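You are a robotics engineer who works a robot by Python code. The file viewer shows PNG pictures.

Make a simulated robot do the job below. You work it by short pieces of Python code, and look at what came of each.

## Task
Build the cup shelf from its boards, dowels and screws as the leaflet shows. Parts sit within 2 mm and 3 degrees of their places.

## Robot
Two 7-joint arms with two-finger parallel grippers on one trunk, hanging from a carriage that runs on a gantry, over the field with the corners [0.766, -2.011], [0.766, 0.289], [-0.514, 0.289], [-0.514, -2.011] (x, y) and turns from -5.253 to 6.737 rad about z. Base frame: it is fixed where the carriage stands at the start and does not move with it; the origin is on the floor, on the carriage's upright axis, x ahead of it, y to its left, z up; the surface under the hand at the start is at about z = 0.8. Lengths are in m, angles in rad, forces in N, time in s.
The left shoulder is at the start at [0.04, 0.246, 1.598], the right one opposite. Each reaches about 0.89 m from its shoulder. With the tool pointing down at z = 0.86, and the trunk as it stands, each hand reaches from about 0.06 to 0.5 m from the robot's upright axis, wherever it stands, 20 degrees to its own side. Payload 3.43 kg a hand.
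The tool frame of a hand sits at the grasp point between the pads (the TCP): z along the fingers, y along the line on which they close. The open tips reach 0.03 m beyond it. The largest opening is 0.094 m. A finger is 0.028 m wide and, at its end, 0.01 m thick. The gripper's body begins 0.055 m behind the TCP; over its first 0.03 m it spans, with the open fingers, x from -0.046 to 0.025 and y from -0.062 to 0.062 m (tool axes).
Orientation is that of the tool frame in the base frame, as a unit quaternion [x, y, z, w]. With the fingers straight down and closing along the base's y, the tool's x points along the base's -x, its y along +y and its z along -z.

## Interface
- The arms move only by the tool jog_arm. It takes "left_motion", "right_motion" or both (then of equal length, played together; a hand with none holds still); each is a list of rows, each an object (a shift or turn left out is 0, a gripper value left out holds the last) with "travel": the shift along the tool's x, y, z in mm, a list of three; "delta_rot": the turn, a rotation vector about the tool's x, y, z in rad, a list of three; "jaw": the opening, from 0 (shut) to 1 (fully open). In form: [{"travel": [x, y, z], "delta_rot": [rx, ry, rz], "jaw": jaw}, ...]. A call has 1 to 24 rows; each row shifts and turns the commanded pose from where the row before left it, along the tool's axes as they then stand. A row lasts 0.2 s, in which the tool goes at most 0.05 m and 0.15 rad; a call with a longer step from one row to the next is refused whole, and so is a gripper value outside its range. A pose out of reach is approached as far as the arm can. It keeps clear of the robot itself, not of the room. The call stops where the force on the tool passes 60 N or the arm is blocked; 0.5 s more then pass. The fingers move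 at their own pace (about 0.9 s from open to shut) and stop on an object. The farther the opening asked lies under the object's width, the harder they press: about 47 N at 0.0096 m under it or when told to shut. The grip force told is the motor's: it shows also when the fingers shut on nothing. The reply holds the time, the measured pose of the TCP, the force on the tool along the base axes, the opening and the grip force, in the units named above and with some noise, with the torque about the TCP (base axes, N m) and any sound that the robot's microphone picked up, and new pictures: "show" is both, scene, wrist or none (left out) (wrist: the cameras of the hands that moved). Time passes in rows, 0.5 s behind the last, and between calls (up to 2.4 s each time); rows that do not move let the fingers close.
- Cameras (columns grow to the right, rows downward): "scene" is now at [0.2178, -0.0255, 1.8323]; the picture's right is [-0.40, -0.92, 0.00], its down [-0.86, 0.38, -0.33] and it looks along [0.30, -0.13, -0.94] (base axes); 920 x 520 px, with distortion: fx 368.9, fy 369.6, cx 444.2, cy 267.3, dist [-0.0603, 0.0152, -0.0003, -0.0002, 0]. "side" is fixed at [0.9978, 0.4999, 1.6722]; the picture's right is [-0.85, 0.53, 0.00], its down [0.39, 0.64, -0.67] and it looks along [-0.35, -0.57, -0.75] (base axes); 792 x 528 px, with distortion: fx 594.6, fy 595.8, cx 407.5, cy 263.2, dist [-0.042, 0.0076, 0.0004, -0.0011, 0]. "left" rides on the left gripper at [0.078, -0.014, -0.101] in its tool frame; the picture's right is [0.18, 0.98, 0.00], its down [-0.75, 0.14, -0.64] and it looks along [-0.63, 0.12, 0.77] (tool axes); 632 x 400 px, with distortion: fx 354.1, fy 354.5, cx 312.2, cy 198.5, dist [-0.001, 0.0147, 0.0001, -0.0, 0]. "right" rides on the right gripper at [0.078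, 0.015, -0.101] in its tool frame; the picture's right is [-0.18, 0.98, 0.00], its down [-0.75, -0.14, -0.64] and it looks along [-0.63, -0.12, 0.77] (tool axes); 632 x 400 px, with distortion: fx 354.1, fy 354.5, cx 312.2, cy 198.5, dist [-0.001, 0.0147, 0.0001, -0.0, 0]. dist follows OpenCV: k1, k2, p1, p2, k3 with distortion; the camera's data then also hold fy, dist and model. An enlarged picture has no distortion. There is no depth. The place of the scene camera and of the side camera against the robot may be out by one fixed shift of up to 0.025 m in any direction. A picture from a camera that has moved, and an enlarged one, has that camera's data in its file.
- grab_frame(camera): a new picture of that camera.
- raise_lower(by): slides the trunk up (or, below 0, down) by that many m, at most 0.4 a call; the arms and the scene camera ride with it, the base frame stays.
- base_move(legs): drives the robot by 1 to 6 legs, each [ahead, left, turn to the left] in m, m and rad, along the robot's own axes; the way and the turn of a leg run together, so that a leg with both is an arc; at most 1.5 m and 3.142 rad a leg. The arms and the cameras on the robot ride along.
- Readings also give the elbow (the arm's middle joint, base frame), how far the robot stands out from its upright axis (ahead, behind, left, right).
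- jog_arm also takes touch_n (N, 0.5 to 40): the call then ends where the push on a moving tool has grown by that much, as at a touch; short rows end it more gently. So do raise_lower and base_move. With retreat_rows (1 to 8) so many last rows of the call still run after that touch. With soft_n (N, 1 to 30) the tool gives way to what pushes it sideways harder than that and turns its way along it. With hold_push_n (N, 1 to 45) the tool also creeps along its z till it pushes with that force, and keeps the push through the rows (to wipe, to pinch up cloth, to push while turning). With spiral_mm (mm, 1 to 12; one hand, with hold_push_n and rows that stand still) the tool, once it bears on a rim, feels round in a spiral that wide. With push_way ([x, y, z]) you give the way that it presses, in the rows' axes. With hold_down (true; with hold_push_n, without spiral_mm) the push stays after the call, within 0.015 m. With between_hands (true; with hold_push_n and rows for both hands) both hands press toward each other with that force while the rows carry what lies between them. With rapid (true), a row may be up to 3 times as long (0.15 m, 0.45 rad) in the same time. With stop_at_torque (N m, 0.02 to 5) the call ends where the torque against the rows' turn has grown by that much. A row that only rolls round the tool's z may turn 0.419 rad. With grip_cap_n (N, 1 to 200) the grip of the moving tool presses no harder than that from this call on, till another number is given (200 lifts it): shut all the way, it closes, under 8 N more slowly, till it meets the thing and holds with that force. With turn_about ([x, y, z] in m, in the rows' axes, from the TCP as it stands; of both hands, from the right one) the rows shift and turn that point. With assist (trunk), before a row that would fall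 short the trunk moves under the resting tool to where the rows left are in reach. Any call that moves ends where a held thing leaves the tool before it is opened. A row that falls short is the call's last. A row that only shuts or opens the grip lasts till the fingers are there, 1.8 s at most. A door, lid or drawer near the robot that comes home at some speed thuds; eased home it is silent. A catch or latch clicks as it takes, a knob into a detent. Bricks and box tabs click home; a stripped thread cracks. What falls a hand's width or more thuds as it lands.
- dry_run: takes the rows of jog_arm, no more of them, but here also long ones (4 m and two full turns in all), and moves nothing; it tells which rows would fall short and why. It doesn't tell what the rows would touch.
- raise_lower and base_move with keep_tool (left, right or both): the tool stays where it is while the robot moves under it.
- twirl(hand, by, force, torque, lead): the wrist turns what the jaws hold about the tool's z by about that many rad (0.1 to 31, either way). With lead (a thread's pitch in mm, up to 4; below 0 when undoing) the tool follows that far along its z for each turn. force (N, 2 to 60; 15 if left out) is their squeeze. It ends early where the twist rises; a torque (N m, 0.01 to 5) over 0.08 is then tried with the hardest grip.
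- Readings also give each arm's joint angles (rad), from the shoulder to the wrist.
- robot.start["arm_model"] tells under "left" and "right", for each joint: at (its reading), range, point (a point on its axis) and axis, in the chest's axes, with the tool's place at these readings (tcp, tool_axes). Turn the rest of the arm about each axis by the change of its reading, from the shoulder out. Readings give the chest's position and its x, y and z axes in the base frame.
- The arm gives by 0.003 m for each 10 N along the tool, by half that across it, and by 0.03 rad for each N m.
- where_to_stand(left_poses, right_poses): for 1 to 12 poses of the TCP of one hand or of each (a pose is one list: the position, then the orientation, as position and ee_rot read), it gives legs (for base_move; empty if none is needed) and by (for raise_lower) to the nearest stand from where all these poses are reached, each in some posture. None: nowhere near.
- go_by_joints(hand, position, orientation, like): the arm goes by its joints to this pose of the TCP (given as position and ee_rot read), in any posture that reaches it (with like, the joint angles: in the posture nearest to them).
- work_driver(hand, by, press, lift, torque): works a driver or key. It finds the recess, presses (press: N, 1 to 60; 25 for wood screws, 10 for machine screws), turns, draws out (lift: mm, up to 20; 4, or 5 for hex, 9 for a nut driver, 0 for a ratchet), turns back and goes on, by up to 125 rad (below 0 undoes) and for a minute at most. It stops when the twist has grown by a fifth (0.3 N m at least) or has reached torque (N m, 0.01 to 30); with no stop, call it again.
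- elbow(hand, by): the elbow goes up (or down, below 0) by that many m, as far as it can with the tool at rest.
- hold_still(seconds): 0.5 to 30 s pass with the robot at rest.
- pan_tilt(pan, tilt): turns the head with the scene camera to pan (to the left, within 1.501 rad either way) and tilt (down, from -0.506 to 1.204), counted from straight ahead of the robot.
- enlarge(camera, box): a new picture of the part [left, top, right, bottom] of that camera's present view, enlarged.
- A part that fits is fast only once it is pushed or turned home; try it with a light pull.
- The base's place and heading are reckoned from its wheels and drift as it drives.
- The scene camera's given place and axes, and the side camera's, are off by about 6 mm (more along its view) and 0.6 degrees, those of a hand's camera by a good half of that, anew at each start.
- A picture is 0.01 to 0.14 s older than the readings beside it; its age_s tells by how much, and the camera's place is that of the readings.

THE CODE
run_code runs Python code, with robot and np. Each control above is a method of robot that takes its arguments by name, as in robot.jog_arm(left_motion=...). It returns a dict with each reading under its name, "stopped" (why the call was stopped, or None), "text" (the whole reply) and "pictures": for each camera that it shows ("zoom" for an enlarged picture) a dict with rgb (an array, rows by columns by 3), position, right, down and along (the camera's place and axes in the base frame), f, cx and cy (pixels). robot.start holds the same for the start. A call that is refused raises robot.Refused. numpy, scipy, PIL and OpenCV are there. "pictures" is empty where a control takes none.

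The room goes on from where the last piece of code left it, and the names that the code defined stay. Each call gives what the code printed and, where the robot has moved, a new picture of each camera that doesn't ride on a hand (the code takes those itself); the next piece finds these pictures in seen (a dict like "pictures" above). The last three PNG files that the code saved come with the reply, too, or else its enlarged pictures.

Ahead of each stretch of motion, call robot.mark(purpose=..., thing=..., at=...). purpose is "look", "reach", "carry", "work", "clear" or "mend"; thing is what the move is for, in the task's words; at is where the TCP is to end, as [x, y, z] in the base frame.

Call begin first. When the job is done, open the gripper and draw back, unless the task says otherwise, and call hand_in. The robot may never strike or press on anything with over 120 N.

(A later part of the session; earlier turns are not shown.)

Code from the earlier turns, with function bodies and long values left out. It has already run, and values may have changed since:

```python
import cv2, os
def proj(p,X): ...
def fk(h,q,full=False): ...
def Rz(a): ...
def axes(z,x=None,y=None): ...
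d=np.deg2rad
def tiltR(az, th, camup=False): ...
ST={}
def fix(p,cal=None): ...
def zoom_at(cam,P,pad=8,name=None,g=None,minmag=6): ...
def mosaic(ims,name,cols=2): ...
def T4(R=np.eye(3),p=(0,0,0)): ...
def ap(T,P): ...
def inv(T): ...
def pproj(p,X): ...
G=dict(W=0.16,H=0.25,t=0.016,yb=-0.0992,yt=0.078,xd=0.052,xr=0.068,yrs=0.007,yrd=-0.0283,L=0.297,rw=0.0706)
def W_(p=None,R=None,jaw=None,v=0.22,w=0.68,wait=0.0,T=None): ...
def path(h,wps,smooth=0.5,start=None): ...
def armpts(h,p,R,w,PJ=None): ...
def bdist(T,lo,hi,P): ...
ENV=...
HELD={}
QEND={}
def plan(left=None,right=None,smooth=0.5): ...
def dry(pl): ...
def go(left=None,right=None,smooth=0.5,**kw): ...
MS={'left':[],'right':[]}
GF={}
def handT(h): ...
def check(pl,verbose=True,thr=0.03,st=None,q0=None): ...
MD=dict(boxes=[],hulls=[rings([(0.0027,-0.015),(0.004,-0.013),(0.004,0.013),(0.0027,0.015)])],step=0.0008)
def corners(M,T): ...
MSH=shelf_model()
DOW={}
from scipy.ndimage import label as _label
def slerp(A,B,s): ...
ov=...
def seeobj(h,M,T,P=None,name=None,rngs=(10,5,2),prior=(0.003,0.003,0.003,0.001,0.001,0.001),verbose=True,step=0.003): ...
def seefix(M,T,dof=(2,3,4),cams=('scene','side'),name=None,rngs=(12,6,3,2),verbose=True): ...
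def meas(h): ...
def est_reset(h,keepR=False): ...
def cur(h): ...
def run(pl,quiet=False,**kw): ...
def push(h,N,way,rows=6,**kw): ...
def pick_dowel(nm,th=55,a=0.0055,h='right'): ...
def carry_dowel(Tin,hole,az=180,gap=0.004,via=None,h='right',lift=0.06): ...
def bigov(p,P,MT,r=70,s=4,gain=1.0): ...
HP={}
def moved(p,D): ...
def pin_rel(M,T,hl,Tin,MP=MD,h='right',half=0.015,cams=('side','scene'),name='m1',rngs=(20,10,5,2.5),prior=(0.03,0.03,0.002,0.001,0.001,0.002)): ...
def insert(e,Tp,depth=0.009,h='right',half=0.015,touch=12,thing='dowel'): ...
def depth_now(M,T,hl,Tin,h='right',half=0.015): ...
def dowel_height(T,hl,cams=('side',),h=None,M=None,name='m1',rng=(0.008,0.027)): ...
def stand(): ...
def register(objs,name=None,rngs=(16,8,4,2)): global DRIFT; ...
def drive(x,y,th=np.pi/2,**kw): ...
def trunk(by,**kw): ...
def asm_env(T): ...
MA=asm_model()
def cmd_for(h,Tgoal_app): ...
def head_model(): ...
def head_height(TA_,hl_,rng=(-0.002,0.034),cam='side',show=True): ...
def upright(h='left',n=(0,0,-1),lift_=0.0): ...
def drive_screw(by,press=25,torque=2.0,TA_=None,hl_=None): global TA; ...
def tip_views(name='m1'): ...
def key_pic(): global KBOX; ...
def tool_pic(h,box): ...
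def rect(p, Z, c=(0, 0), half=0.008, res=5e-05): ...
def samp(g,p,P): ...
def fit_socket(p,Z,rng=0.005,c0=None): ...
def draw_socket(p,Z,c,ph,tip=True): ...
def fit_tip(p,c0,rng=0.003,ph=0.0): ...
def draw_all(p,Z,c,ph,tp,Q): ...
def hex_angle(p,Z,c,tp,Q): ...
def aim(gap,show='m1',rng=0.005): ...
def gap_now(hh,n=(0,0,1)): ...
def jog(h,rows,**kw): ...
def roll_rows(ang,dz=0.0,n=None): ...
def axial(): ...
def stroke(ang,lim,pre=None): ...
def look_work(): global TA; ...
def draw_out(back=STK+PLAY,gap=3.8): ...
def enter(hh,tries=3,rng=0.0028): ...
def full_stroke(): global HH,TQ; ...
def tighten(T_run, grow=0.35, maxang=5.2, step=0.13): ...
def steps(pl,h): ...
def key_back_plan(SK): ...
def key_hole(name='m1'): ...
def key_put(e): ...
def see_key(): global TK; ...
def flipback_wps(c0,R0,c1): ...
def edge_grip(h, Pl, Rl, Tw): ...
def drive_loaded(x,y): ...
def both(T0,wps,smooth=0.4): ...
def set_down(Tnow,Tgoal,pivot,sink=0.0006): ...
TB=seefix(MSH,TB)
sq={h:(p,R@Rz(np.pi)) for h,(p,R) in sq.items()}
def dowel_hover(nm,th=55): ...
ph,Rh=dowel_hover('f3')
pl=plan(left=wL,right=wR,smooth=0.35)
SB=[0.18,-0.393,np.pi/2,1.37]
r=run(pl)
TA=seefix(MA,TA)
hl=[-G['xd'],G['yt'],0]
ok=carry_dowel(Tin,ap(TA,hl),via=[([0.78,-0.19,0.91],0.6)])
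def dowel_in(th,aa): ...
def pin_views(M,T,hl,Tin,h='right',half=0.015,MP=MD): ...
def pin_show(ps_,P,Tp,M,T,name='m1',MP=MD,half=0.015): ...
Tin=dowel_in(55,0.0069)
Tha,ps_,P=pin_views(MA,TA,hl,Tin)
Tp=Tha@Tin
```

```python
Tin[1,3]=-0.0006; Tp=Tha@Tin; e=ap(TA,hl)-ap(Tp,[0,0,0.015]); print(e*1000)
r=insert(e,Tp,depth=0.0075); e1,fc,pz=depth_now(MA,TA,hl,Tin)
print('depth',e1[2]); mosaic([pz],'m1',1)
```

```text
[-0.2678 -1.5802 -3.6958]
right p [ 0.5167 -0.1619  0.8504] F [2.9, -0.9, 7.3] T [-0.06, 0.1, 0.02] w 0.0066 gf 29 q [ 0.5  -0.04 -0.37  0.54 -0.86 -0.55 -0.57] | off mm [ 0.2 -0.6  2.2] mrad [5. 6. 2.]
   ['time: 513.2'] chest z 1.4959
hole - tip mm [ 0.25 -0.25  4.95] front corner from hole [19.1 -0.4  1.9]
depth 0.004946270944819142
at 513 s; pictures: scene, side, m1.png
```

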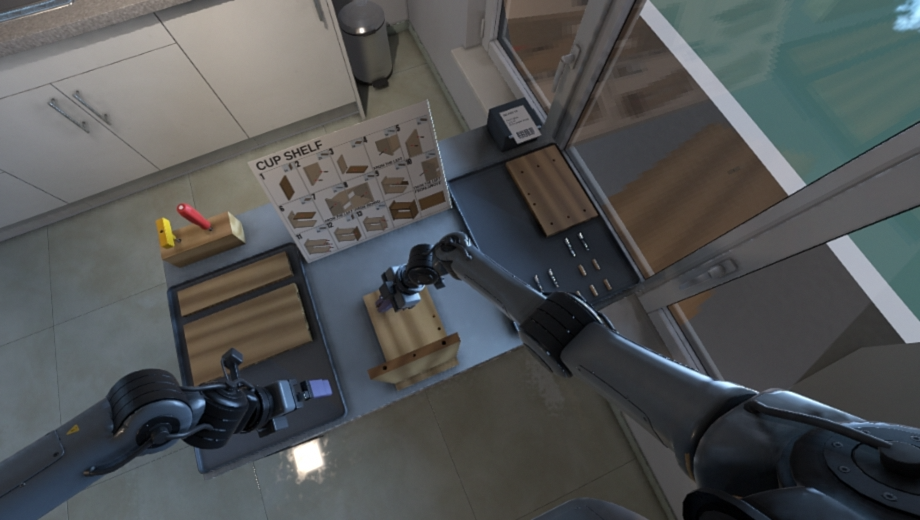

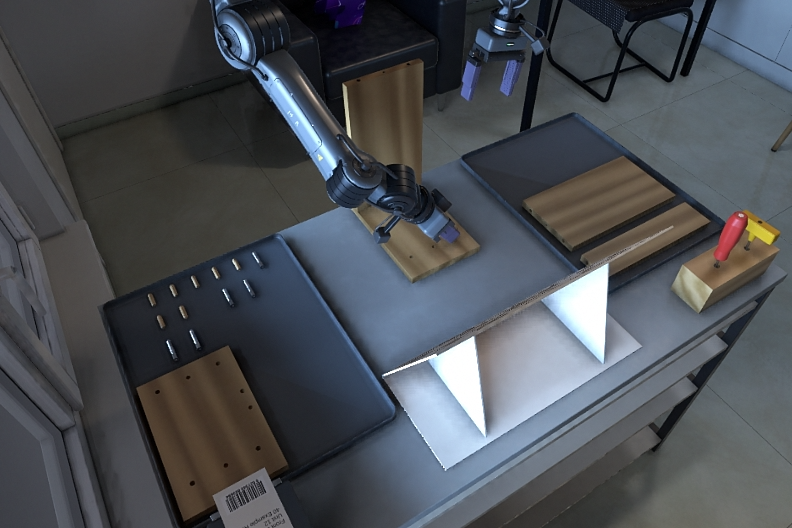

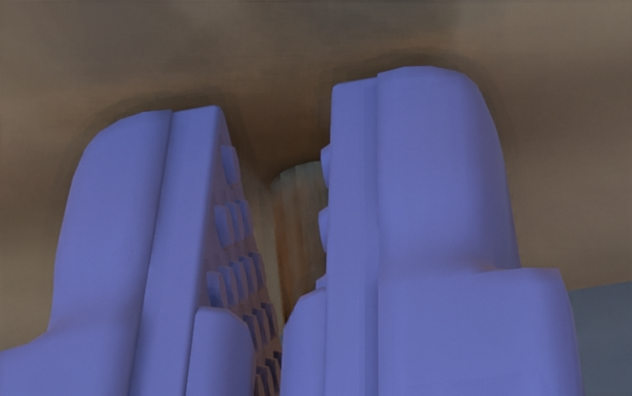

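```python
FT=np.array([0,-0.0073,0.03])
def finger_pose(top,az=180,tilt=12,gap=0.002):
    R=tiltR(d(az),d(tilt)); return np.array(top)+[0,0,gap+0.0027*np.tan(d(tilt))]-R@FT,R
def finger_over(top,az=180,tilt=12,h='right'):
    HELD.pop(h,None); p0,R0=cur(h); F=np.array(ST[h+'_wrist_force']); p1=p0+[0,0,0.00033*max(0,F[2])]; t,R=finger_pose(top,az,tilt)
    low=ap(T4(R0,p1),[-0.014,0,0.03])[2]; up=top[2]+0.004-low; ax=-R0[:,2]
    pl=plan(**{h:[W_(p1,v=0.02,jaw=0.17),W_(wait=0.35),W_(p1+ax*up/ax[2]+[0,0,0.002],v=0.1),W_(t+[0,0,0.009],R,jaw=0.0,v=0.1),W_(t,v=0.04)]},smooth=0.2); check(pl,thr=0.012); r=dry(pl)
    if 'every row' not in r['text']: return False
    r=run(pl,grip_cap_n=200); return not r['stopped']
def finger_view(M,T,hl_,hgt,name='m1',h='right'):
    top=ap(T,hl_)+[0,0,hgt]; Td=T4(np.eye(3),top-[0,0,0.015]); Ta,pics=seeobj(h,M,T,P=[top],verbose=False,rngs=(14,7,3,2)); D=T@inv(Ta); Tha=D@handT(h)
    e=top-ap(Tha,FT); print('dowel top - fingertip mm',np.round(1000*e,1),'by pose',np.round(1000*(top-ap(handT(h),FT)),1))
    mosaic([bigov(moved(pics[2],D),[top],[(MD,Td)],r=140,s=2,gain=1.3),bigov(zoom_at('side',[top],5),[top],[(MD,Td)],gain=1.4)],name); return e
top=ap(TA,hl)+[0,0,0.025]
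if finger_over(top): TA=seefix(MA,TA,verbose=False); e=finger_view(MA,TA,hl,0.025)
```

```text
right 9 rows, margin 0.31 (j2@8), short 0.000, q [ 0.45 -0.09 -0.58  0.82 -0.7  -1.01 -0.36] elbow [ 0.73 -0.42  1.21]
  near: ['right fing-sideL 1mm@0', 'right fore-shA 12mm@8']
dry: every row is in reach
right p [ 0.4973 -0.1689  0.8733] F [0.3, 0.1, 0.0] T [0.0, 0.03, 0.02] w 0.0000 gf 33 q [ 0.47 -0.08 -0.6   0.81 -0.73 -1.   -0.32] | off mm [-0.4 -0.8  0.4] mrad [-1.  3. -0.]
   ['time: 515.4'] chest z 1.4958
dowel top - fingertip mm [ 0.7  0.  -3.6] by pose [-0.7 -0.2 -3.5]
at 515 s; pictures: scene, side, m1.png
```

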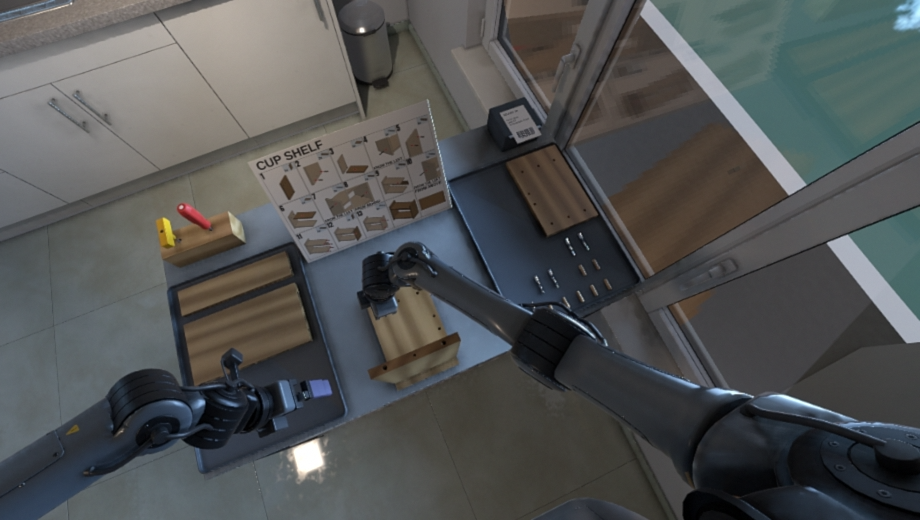

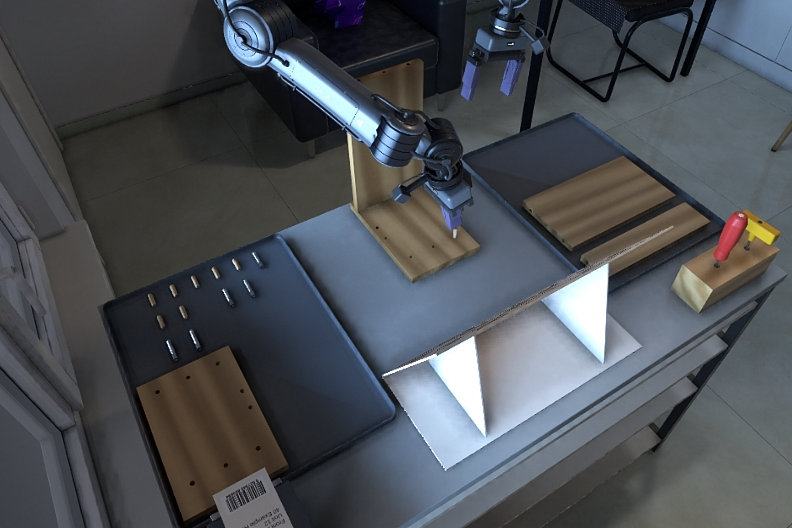

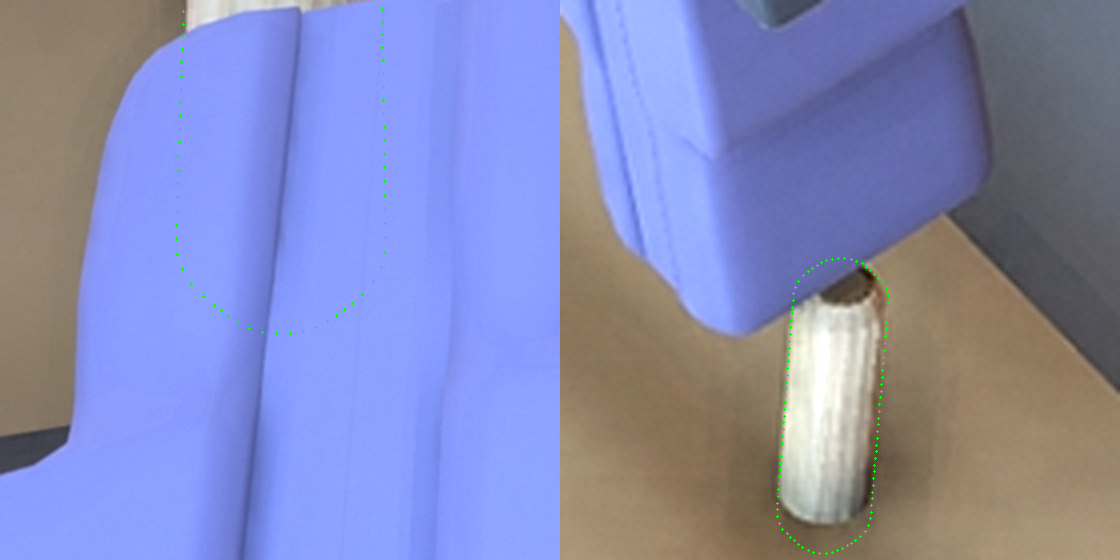

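```python
FT=np.array([0,-0.003,0.03]); p0,R0=cur('right')
def finger_press(N,shift=(0,0,0),rows=8,h='right'):
    p0,R0=cur(h); z0=meas(h)[0][2]
    if np.linalg.norm(shift)>0.0008: go(**{h:[W_(p0+shift,v=0.025)]},smooth=0.1,quiet=True)
    r=push(h,N,R0.T@[0,0,-1],rows); print('sank %.1f mm'%(1000*(z0-meas(h)[0][2]))); return r
robot.mark(purpose='work',thing='dowel',at=[float(v) for v in p0+[0,0.004,-0.01]])
r=finger_press(35,np.array([0,0.0042,-0.002]))
print('fingertip over the board mm',1000*(ap(handT('right'),FT+[0.0027,0,0])-ap(TA,hl)))
mosaic([bigov(zoom_at('side',[top],5),[top-[0,0,0.01]],[(MD,T4(np.eye(3),ap(TA,hl)+[0,0,0.004]))],gain=1.2)],'m1',1)
```

```text
right p [ 0.4974 -0.1638  0.8648] F [5.8, -12.6, 34.8] T [-0.33, -0.07, 0.02] w 0.0000 gf 33 q [ 0.5  -0.1  -0.61  0.72 -0.69 -0.95 -0.36] | off mm [ 1.1 -2.5 11.5] mrad [-3.  3.  6.]
   ['time: 517.9'] chest z 1.4951
sank 8.6 mm
fingertip over the board mm [ 2.8169  0.5148 19.2079]
at 518 s; pictures: scene, side, m1.png
```

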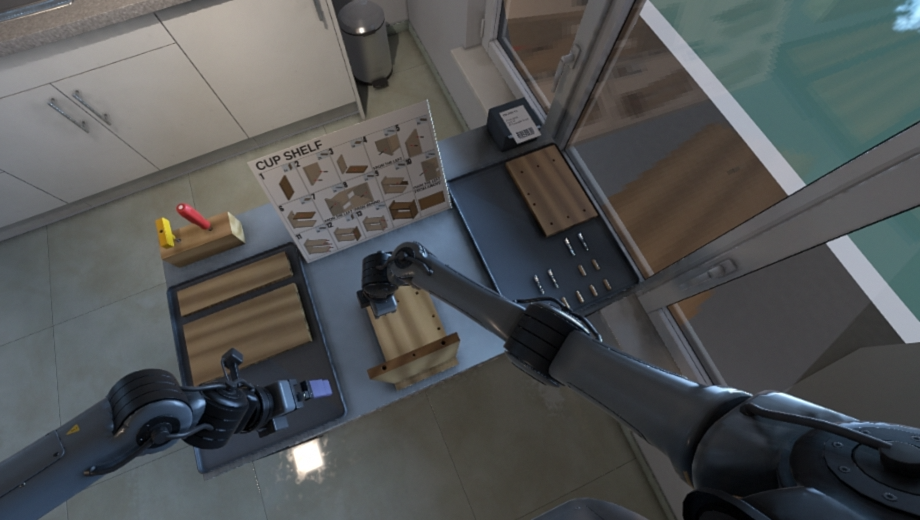

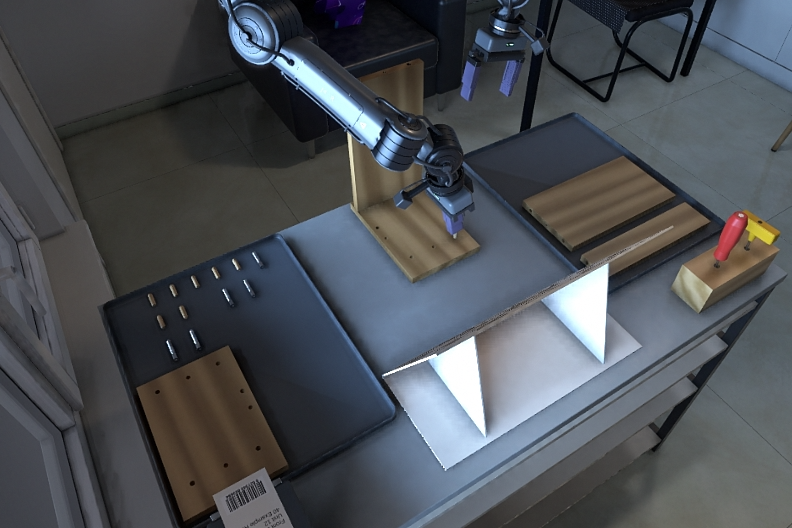

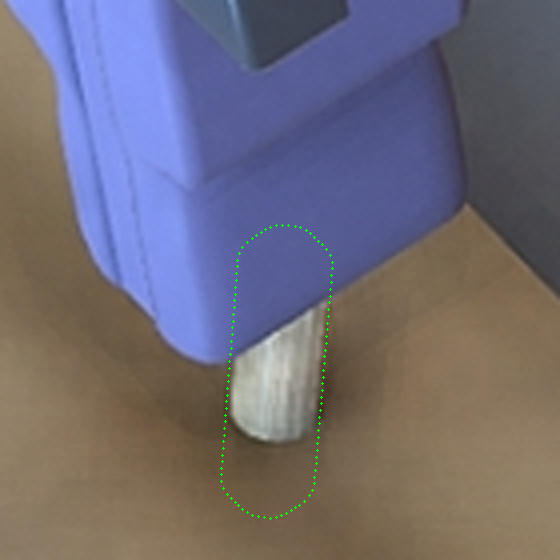

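```python
def to_dowel(nm,via,th=55,rise=0.035,h='right'):
    ph,Rh=dowel_hover(nm,th); p0,R0=cur(h); pm=meas(h)[0]
    wps=[W_([pm[0],pm[1],pm[2]+rise],v=0.12,jaw=0.28)]+[W_(v,slerp(R0,Rh,s)) for v,s in via]+[W_(ph+[-0.02,-0.015,0.04],slerp(R0,Rh,0.93)),W_(ph+[0,0,0.012],Rh,v=0.15),W_(ph,v=0.05)]
    pl=plan(**{h:wps},smooth=0.35); check(pl,thr=0.02); r=dry(pl)
    if 'every row' not in r['text']: return False
    robot.mark(purpose='reach',thing='dowel',at=[float(v) for v in ph]); r=run(pl); return not r['stopped']
DOW.pop('f3')
if to_dowel('m4',[([0.62,-0.16,0.93],0.2),([0.85,-0.25,0.92],0.65)]):
    TA=seefix(MA,TA); asm_env(TA); o,ims=dowel_height(TA,hl)
    Tin=pick_dowel('m4')
    if Tin is not None: Tin[1,3]=-0.0006
    p=zoom_at('right',corners(MD,DOW['m4']['T']),25,g=GF['right']); mosaic(ims+[ov(p,(MD,handT('right')@Tin if Tin is not None else DOW['m4']['T']))],'m1',2)
```

```text
right 20 rows, margin 0.30 (j2@0), short 0.000, q [ 0.17  0.95 -1.63  1.06  0.84 -0.11 -1.63] elbow [ 1.03 -0.55  1.27]
  near: ['right fing-trayR 6mm@19', 'right fing-table 10mm@19', 'right fing-sideL 13mm@0', 'right fore-shA 14mm@0', 'right body-rimR 17mm@19']
dry: every row is in reach
right p [ 1.0197 -0.3024  0.8374] F [-0.1, -0.7, -0.2] T [0.02, 0.01, -0.01] w 0.0260 gf 0 q [ 0.2   0.94 -1.7   1.05  0.87 -0.14 -1.59] | off mm [-0.2 -3.3 -1.2] mrad [ 0.  7. -2.]
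   ['time: 522.3'] chest z 1.495
   scene 365 pts, median |e| 0.34 px
   side 467 pts, median |e| 0.20 px
  pose [ 0.5429 -0.2368  0.816 ] euler zyx deg [-0.02  0.    0.  ]
stands out mm [14.8]
   right 5 pts, median |e| 0.14 px
  pose [ 1.0189 -0.271   0.808 ] euler zyx deg [  1.64   0.   -90.  ]
aim [ 1.0192 -0.2979  0.8327] from [ 1.0197 -0.3022  0.8375]
right p [ 1.0206 -0.2983  0.8327] F [-0.5, 0.3, 0.1] T [-0.03, 0.02, -0.02] w 0.0260 gf 0 q [ 0.21  0.92 -1.71  1.    0.87 -0.09 -1.59] | off mm [ 1.5 -0.4  3. ] mrad [ 3. -0. -1.]
   ['time: 524.1', "stopped in row 7 (right hand): the force on the tool changed by as much as was asked; the commanded pose now lies on the row's line, as far along as the tool got"] chest z 1.495
   right 29 pts, median |e| 0.20 px
  pose [ 1.0197 -0.2701  0.808 ] euler zyx deg [  0.05   0.   -90.  ]
a 3.9 mm, lateral -0.7 mm, corner z 0.8049
right p [ 1.0206 -0.2982  0.8327] F [0.7, -0.4, -0.2] T [0.05, 0.01, -0.03] w 0.0064 gf 30 q [ 0.21  0.92 -1.71  1.    0.87 -0.09 -1.59] | off mm [0.  0.1 0. ] mrad [-0. -0. -0.]
   ['time: 525.5'] chest z 1.495
at 526 s; pictures: scene, side, m1.png
```

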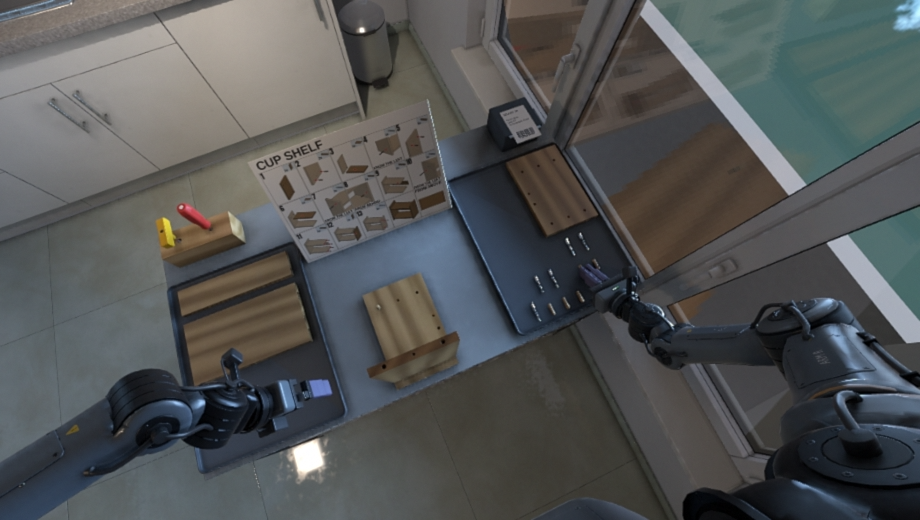

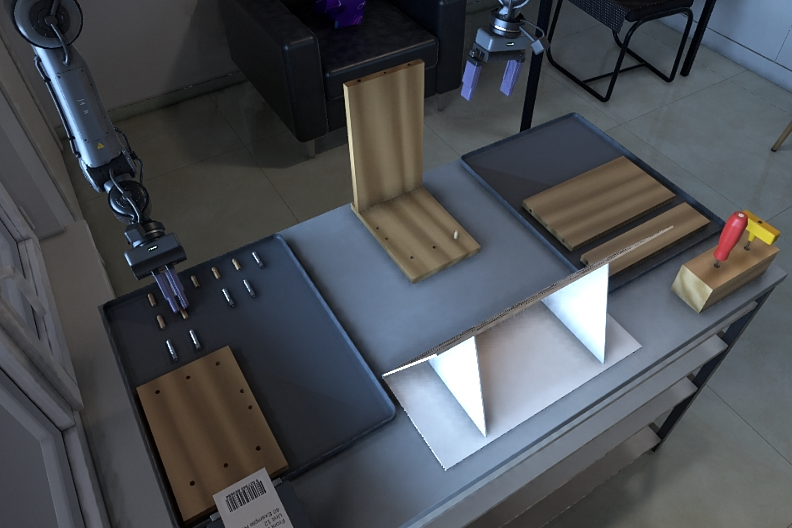

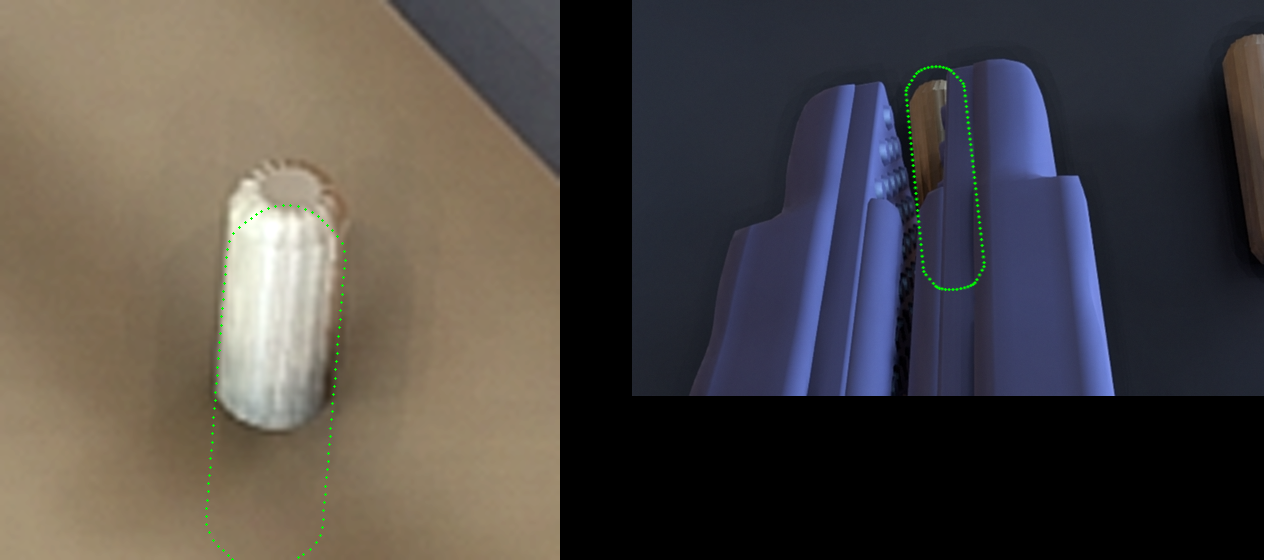

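```python
def held_a(th=55,h='right'):
    Tn=dowel_in(th,0.006); Tn[1,3]=-0.0006; uv=proj(GF[h],ap(handT(h)@Tn,[0,0,0.008])); p=tool_pic(h,[uv[0]-53,uv[1]-33,uv[0]+53,uv[1]+34])
    im=cv2.GaussianBlur(p['rgb'].astype(np.float32),(0,0),1.0); m=((im[...,0]-im[...,2])>0.05*(im[...,0]+8))&(im[...,0]>30); L,n=_label(m)
    c=pproj(p,ap(Tn,[[0,0,0.004],[0,0,0.014]])); u=(c[1]-c[0])/np.linalg.norm(c[1]-c[0]); best=None
    for k in range(1,n+1):
        yy,xx=np.nonzero(L==k)
        if len(xx)>300:
            e=np.linalg.norm([xx.mean(),yy.mean()]-c[0])
            if best is None or e<best[0]: best=(e,np.percentile(np.c_[xx,yy]@u,99.7))
    A=np.arange(0.002,0.011,0.0001); ext=[(pproj(p,ap(Tn,MD['hulls'][0]+[0,0,0.006-a]))@u).max() for a in A]; a=A[np.argmin(np.abs(np.array(ext)-best[1]-1))]
    T=dowel_in(th,a); T[1,3]=-0.0006; print('held: a %.1f mm'%(a*1000)); return T,ov(p,(MD,T))
Tin,im=held_a(); mosaic([im],'m2',1); DOW.pop('m4')
ENV['dowT1']=(TA,np.array([-G['xd']-0.004,G['yt']-0.004,0]),np.array([-G['xd']+0.004,G['yt']+0.004,0.019]))
hl=[G['xd'],G['yt'],0]
if carry_dowel(Tin,ap(TA,hl),via=[([0.82,-0.22,0.91],0.6)]):
    Tha,ps_,P=pin_views(MA,TA,hl,Tin); Tp=Tha@Tin; pin_show(ps_,P,Tp,MA,TA); e=ap(TA,hl)-ap(Tp,[0,0,0.015]); print(1000*e,Tp[:3,2])
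```

```text
held: a 6.0 mm
right 21 rows, margin 0.52 (j5@16), short 0.000, q [ 0.62  0.31 -1.02  0.77 -0.92 -0.04 -0.02] elbow [ 0.85 -0.38  1.24]
  near: ['right held-sideL 4mm@20', 'right held-trayR 8mm@0', 'right fing-trayR 8mm@0', 'right held-table 12mm@0', 'right fing-sideL 12mm@20', 'right fing-table 12mm@0', 'right body-rimR 18mm@0']
dry: every row is in reach
right p [ 0.6184 -0.1597  0.8573] F [-0.2, 0.7, 0.8] T [0.04, -0.02, 0.05] w 0.0064 gf 30 q [ 0.67  0.32 -1.18  0.78 -0.86  0.05  0.07] | off mm [-1.6 -0.3 -3.3] mrad [-3. -2.  2.]
   ['time: 530.0'] chest z 1.4954
[ 0.611   0.6016 -1.6651] [ 0.0068 -0.0064 -1.    ]
at 530 s; pictures: scene, side, m2.png, m1.png
```

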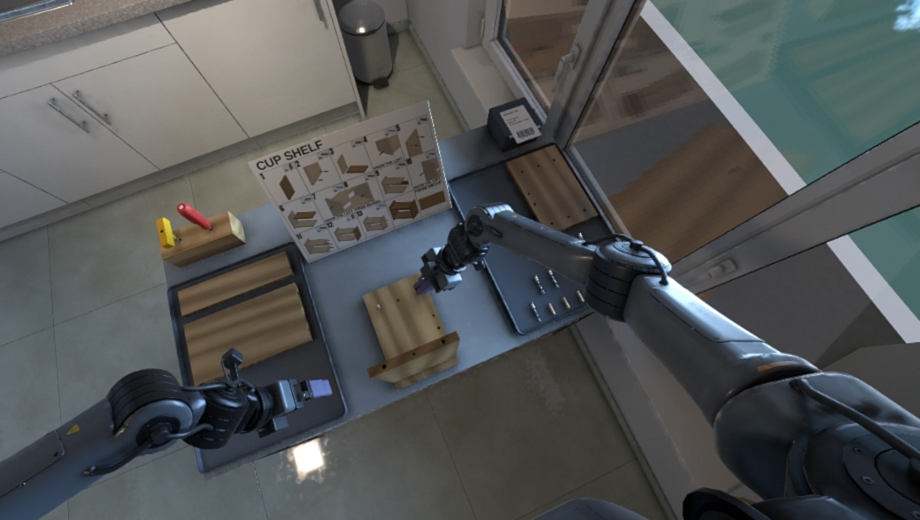

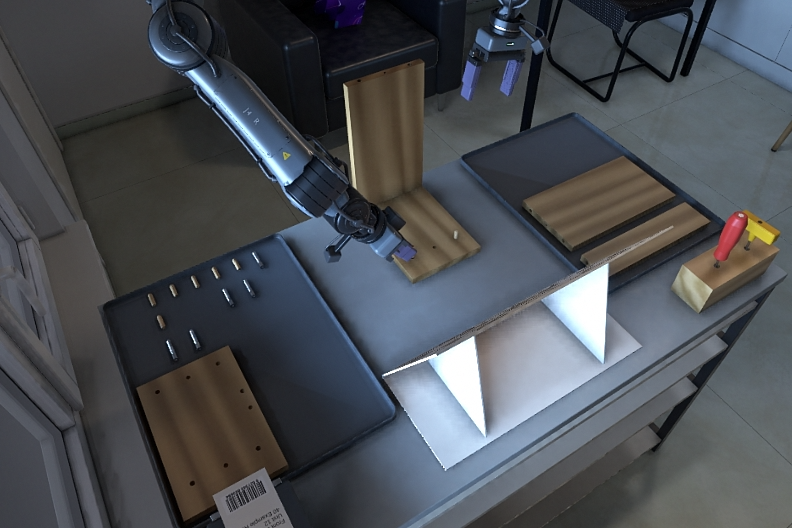

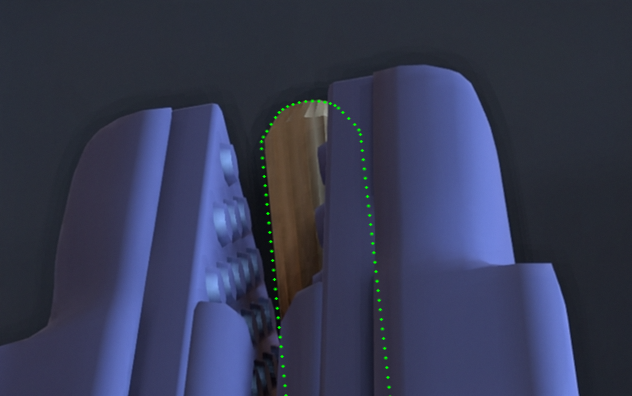

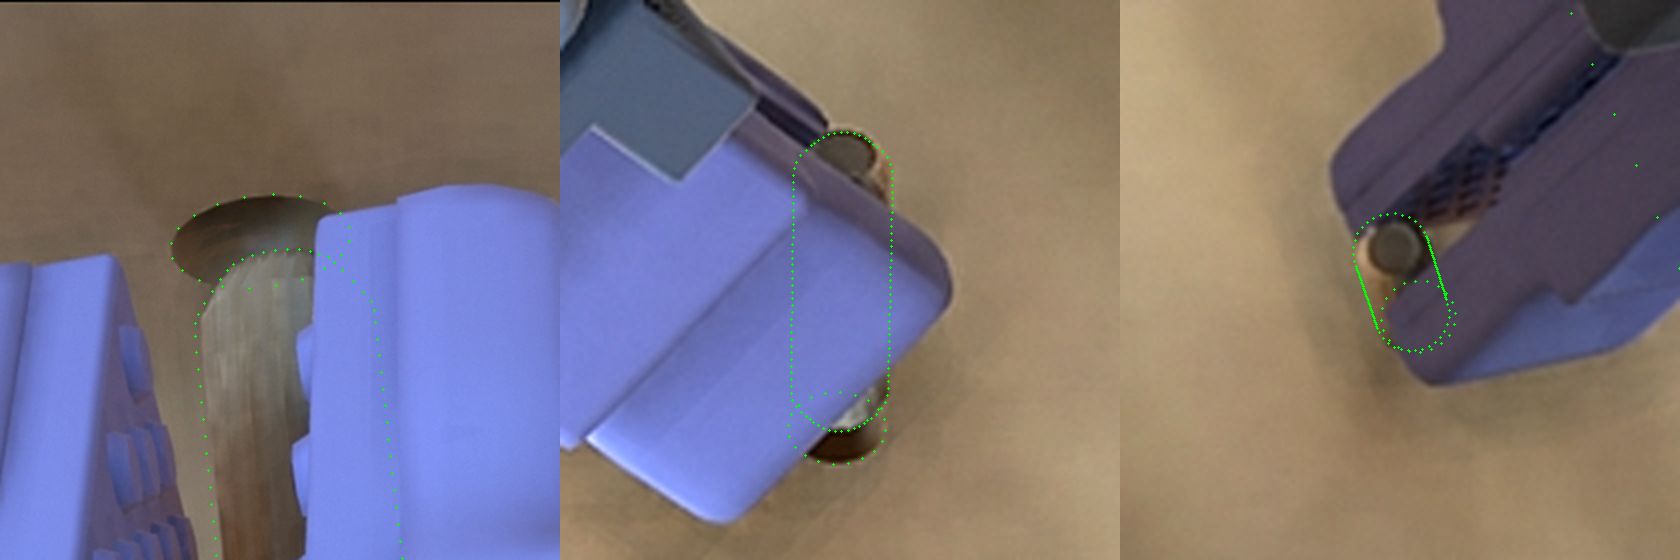

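```python
r=insert(e,Tp,depth=0.0085); e1,fc,pz=depth_now(MA,TA,hl,Tin)
FT=np.array([0,-0.002,0.03])
if e1[2]>0.0035 and np.hypot(e1[0],e1[1])<0.0015:
    top=ap(TA,hl)+[0,0,0.030-e1[2]]
    if finger_over(top):
        e=finger_view(MA,TA,hl,0.030-e1[2]); R0=cur('right')[1]; z0=meas('right')[0][2]
        if np.hypot(e[0],e[1])<0.003:
            try: r=push('right',30,R0.T@[0,0,-1],8,soft_n=3); est_reset('right')
            except robot.Refused as ex: print('refused',ex); r=push('right',30,R0.T@[0,-0.15,-1],8)
            print('sank',z0-meas('right')[0][2],'fingertip over the board mm',1000*(ap(handT('right'),FT+[0.0027,0,0])-ap(TA,hl)),handT('right')[:3,2])
```

```text
right p [ 0.6205 -0.1599  0.8511] F [0.0, -2.4, 8.7] T [-0.05, 0.17, 0.02] w 0.0064 gf 29 q [ 0.68  0.3  -1.19  0.71 -0.86  0.09  0.04] | off mm [ 0.7 -0.5  3.4] mrad [-4.  5.  3.]
   ['time: 532.1'] chest z 1.4955
hole - tip mm [ 1.24 -0.12  5.35] front corner from hole [18.1 -0.4  2.4]
right 9 rows, margin 0.48 (j5@7), short 0.000, q [ 0.7   0.24 -1.17  0.92 -0.98 -0.49  0.27] elbow [ 0.83 -0.36  1.25]
  near: ['right fing-sideL 1mm@0']
dry: every row is in reach
right p [ 0.6016 -0.1628  0.8739] F [-0.4, 0.6, -1.1] T [0.01, -0.01, 0.02] w 0.0001 gf 34 q [ 0.74  0.25 -1.25  0.93 -0.97 -0.44  0.33] | off mm [ 0.4 -2.   1.4] mrad [-2. -0.  2.]
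   ['time: 534.2'] chest z 1.4954
dowel top - fingertip mm [ 1.4  1.2 -3.8] by pose [-1.   1.9 -4.7]
right p [ 0.6023 -0.1602  0.8644] F [2.4, -3.6, 30.5] T [-0.08, 0.01, 0.0] w 0.0001 gf 33 q [ 0.73  0.24 -1.26  0.89 -0.94 -0.42  0.29] | off mm [ 0.5 -0.7 10.1] mrad [2. 7. 3.]
   ['time: 536.0'] chest z 1.4953
sank 0.009575928996552019 fingertip over the board mm [ 3.3392  0.5187 19.1589] [-0.2152  0.0017 -0.9766]
at 536 s; pictures: scene, side, m1.png
```

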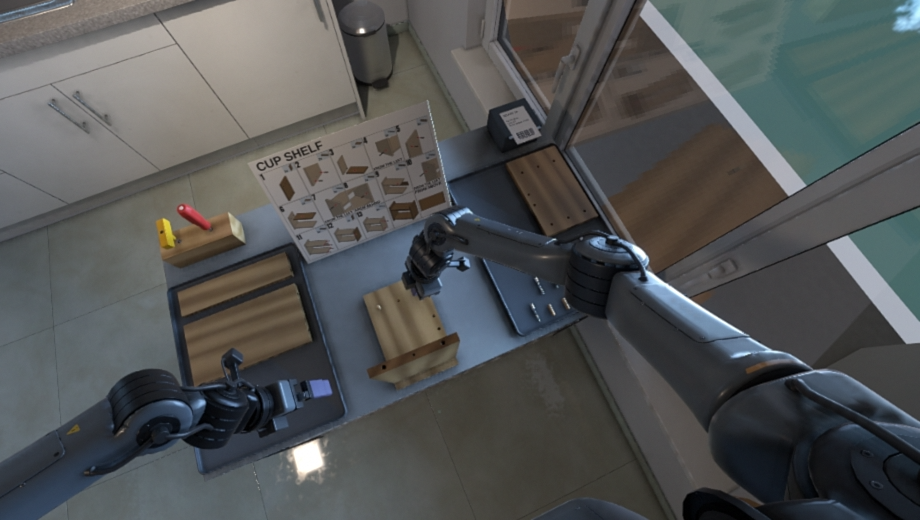

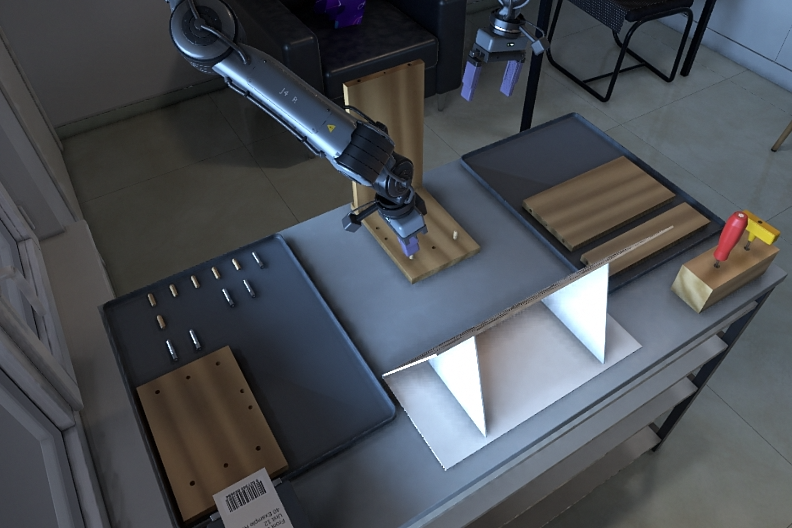

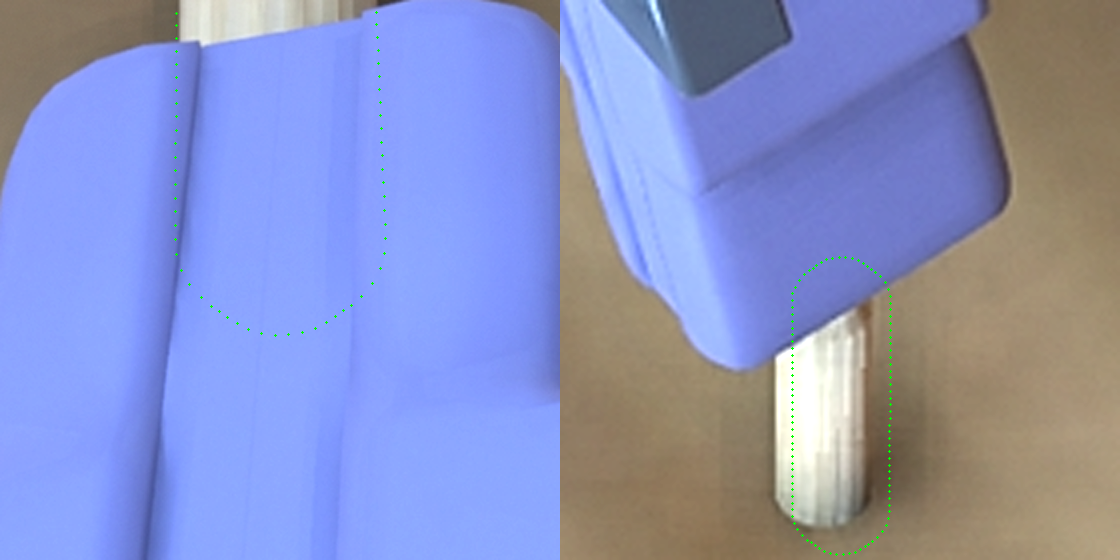

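```python
ENV['dowT1']=(TA,np.array([-G['xd']-0.004,G['yt']-0.004,0]),np.array([G['xd']+0.004,G['yt']+0.004,0.019]))
def sweep(st1,poses=None,q=None,n=10,st0=None,thr=0.04,w=None):
    st0=np.array(st0 or stand()); st1=np.array(st1); rep={}
    for s in np.linspace(0,1,n+1):
        st=st0+(st1-st0)*s; sh=np.array([st[0]-st0[0],st[1]-st0[1],st[3]-st0[3]])
        for h in MS:
            p,R=(poses or {}).get(h) or cur(h); qq=(q or {}).get(h,ST[h+'_joint angles']); PJ=fk(h,np.array(qq),True)[2]@Rz(st[2]).T+[st[0],st[1],st[3]]
            parts=armpts(h,p+sh,R,(w or {}).get(h,ST[h+'_grip_width']),PJ)
            if h in HELD: parts['held']=(HELD[h]@R.T+p+sh,0)
            for pn,(P,r_) in parts.items():
                for en,(T,lo,hi) in ENV.items():
                    dd=bdist(T,lo,hi,P).min()-r_
                    if dd<thr and dd<rep.get((h,pn,en),(9,))[0]: rep[(h,pn,en)]=(dd,s)
    print('  sweep:',['%s %s-%s %.0fmm@%.1f'%(k+(v[0]*1000,v[1])) for k,v in sorted(rep.items(),key=lambda a:a[1])]); return rep
p0,R0=cur('right'); pm=meas('right')[0]; pre=np.array([0.63,-0.20,1.02]); Rs=sq['right'][1]
plR=plan(right=[W_(pm+[0,0,0.03],v=0.12,jaw=1.0),W_(pre,Rs)],smooth=0.35); check(plR); dry(plR); qR=QEND['right'].copy()
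SB1=[0.18,-0.393,np.pi/2,stand()[3]]; sweep(SB1,{'right':(pre,Rs)},{'right':qR},w={'right':0.094})
sh=np.array([SB1[0]-stand()[0],SB1[1]-stand()[1],0]); dz=np.array([0,0,stand()[3]-1.37])
sweep(SB,{'right':(pre+sh,Rs),'left':(cur('left')[0]+sh,cur('left')[1])},{'right':qR},st0=SB1,w={'right':0.094})
pl={h:path(h,[W_(sq[h][0]+[0,0,0.035],sq[h][1]),W_(sq[h][0],v=0.06)],0.3,start=((pre if h=='right' else cur('left')[0])+sh-dz,sq[h][1])) for h in MS}
check(pl,st=SB,q0={'right':qR})
```

```text
right 15 rows, margin 0.21 (j5@14), short 0.000, q [ 0.92  0.57 -1.34  1.62 -1.26 -0.42 -0.69] elbow [ 0.93 -0.35  1.32]
  near: ['right fing-dowT1 6mm@0', 'right fing-sideL 14mm@0', 'right fing-table 30mm@0']
dry: every row is in reach
  sweep: []
  sweep: ['right cam-leaflet -3mm@1.0', 'right fing-leaflet 14mm@1.0', 'right body-leaflet 35mm@1.0', 'right fing-rimL2 38mm@1.0', 'right fing-rail 38mm@1.0']
left 7 rows, margin 0.41 (j4@0), short 0.000, q [ 1.07  0.72 -1.9   1.94 -0.84 -0.47 -0.56] elbow [-0.27 -0.12  1.23]
right 8 rows, margin 0.21 (j5@0), short 0.000, q [ 0.69  0.65 -1.4   1.88 -1.13 -0.66 -0.63] elbow [ 0.61 -0.17  1.15]
  near: ['right fing-shB -5mm@7', 'left fing-trayL 1mm@6', 'left fing-shB 3mm@5', 'right cam-leaflet 3mm@0', 'left fing-table 5mm@6', 'left fing-rimL1 9mm@6', 'right fing-trayL 11mm@7', 'right fing-table 15mm@7']
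at 536 s; pictures: scene, side
```

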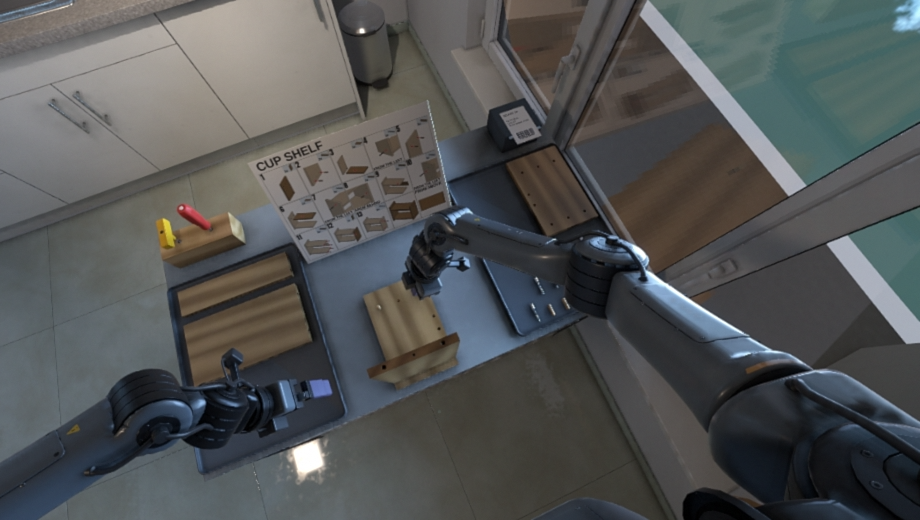

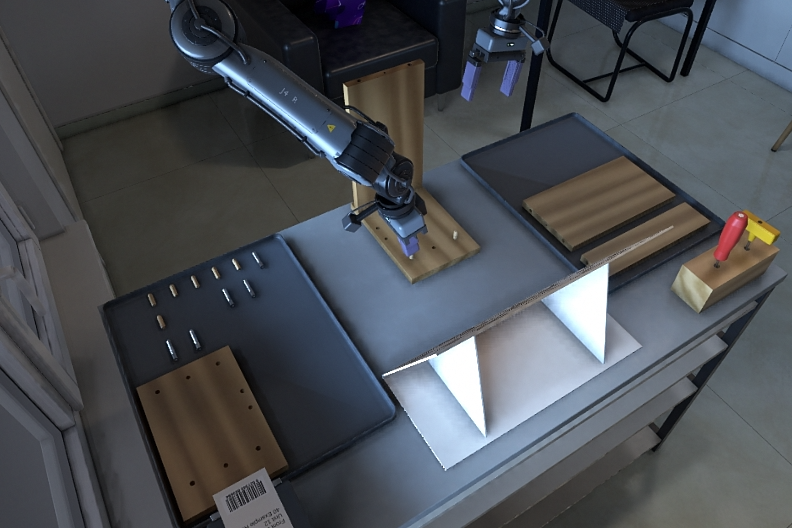

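```python
pre=np.array([0.715,-0.275,1.04])
plR=plan(right=[W_(pm+[0,0,0.03],v=0.12,jaw=1.0),W_(pm+[0.06,-0.02,0.10],slerp(R0,Rs,0.5)),W_(pre,Rs)],smooth=0.35); c1=check(plR); r=dry(plR); qR=QEND['right'].copy()
s1=sweep(SB1,{'right':(pre,Rs)},{'right':qR},w={'right':0.094},n=20)
s2=sweep(SB,{'right':(pre+sh,Rs),'left':(cur('left')[0]+sh,cur('left')[1])},{'right':qR},st0=SB1,w={'right':0.094})
if 'every row' in r['text'] and min([v[0] for v in list(s1.values())+list(s2.values())]+[1])>0.018:
    robot.mark(purpose='reach',thing='top shelf',at=[float(v) for v in sq['right'][0]])
    r=run(plR); TA=seefix(MA,TA); asm_env(TA)
    s1=sweep(SB1,n=20)
    if min([v[0] for v in s1.values()]+[1])>0.018:
        drive(SB[0],SB[1]); trunk(1.37-stand()[3]); register([(MSH,TB),(MA,TA)],name='m1')
```

```text
right 15 rows, margin 0.21 (j5@14), short 0.000, q [ 0.81  0.89 -1.27  1.98 -1.25 -0.42 -0.67] elbow [ 1.02 -0.41  1.34]
  near: ['right fing-dowT1 6mm@0', 'right fing-sideL 14mm@0', 'right fing-table 30mm@0']
dry: every row is in reach
  sweep: []
  sweep: []
right p [ 0.7152 -0.2807  1.0402] F [0.0, 0.2, 0.8] T [-0.05, -0.02, 0.0] w 0.0940 gf 0 q [ 0.89  0.91 -1.4   2.   -1.2  -0.41 -0.63] | off mm [ 0.2 -5.7  0.2] mrad [ 1. -6. -3.]
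   ['time: 539.5'] chest z 1.4965
   scene 366 pts, median |e| 0.35 px
   side 413 pts, median |e| 0.16 px
  pose [ 0.5439 -0.2367  0.816 ] euler zyx deg [-0.4  0.   0. ]
  sweep: []
left p [-0.0282 -0.0749  1.0295] F [0.1, 0.1, -0.2] T [0.0, 0.01, 0.0] w 0.0939 gf 0 q [ 1.27  1.   -1.98  2.11 -0.86 -0.35 -0.64] | off mm [0. 0. 0.] mrad [0. 0. 0.]
right p [ 0.3776 -0.0379  1.0402] F [0.0, 0.1, -0.3] T [-0.02, -0.03, -0.01] w 0.0940 gf 0 q [ 0.89  0.9  -1.4   2.   -1.2  -0.41 -0.63] | off mm [0. 0. 0.] mrad [0. 0. 0.]
   ['time: 542.3'] chest z 1.4949
   stand [ 0.1914 -0.3902  1.5761  1.4949]
left p [-0.028  -0.0747  0.9048] F [-0.4, 0.4, -0.3] T [0.01, 0.01, -0.02] w 0.0939 gf 0 q [ 1.27  1.   -1.98  2.11 -0.86 -0.35 -0.64] | off mm [0. 0. 0.] mrad [0. 0. 0.]
right p [ 0.3767 -0.0378  0.9153] F [-0.2, -0.9, -0.2] T [0.01, 0.04, 0.02] w 0.0940 gf 0 q [ 0.89  0.9  -1.4   2.   -1.2  -0.41 -0.63] | off mm [0. 0. 0.] mrad [0. 0. 0.]
   ['time: 544.4'] chest z 1.3714
drift step mm [ 0.1 -0.5] mrad -0.2 median px 0.21 [128, 411]
at 544 s; pictures: scene, side, m1.png
```

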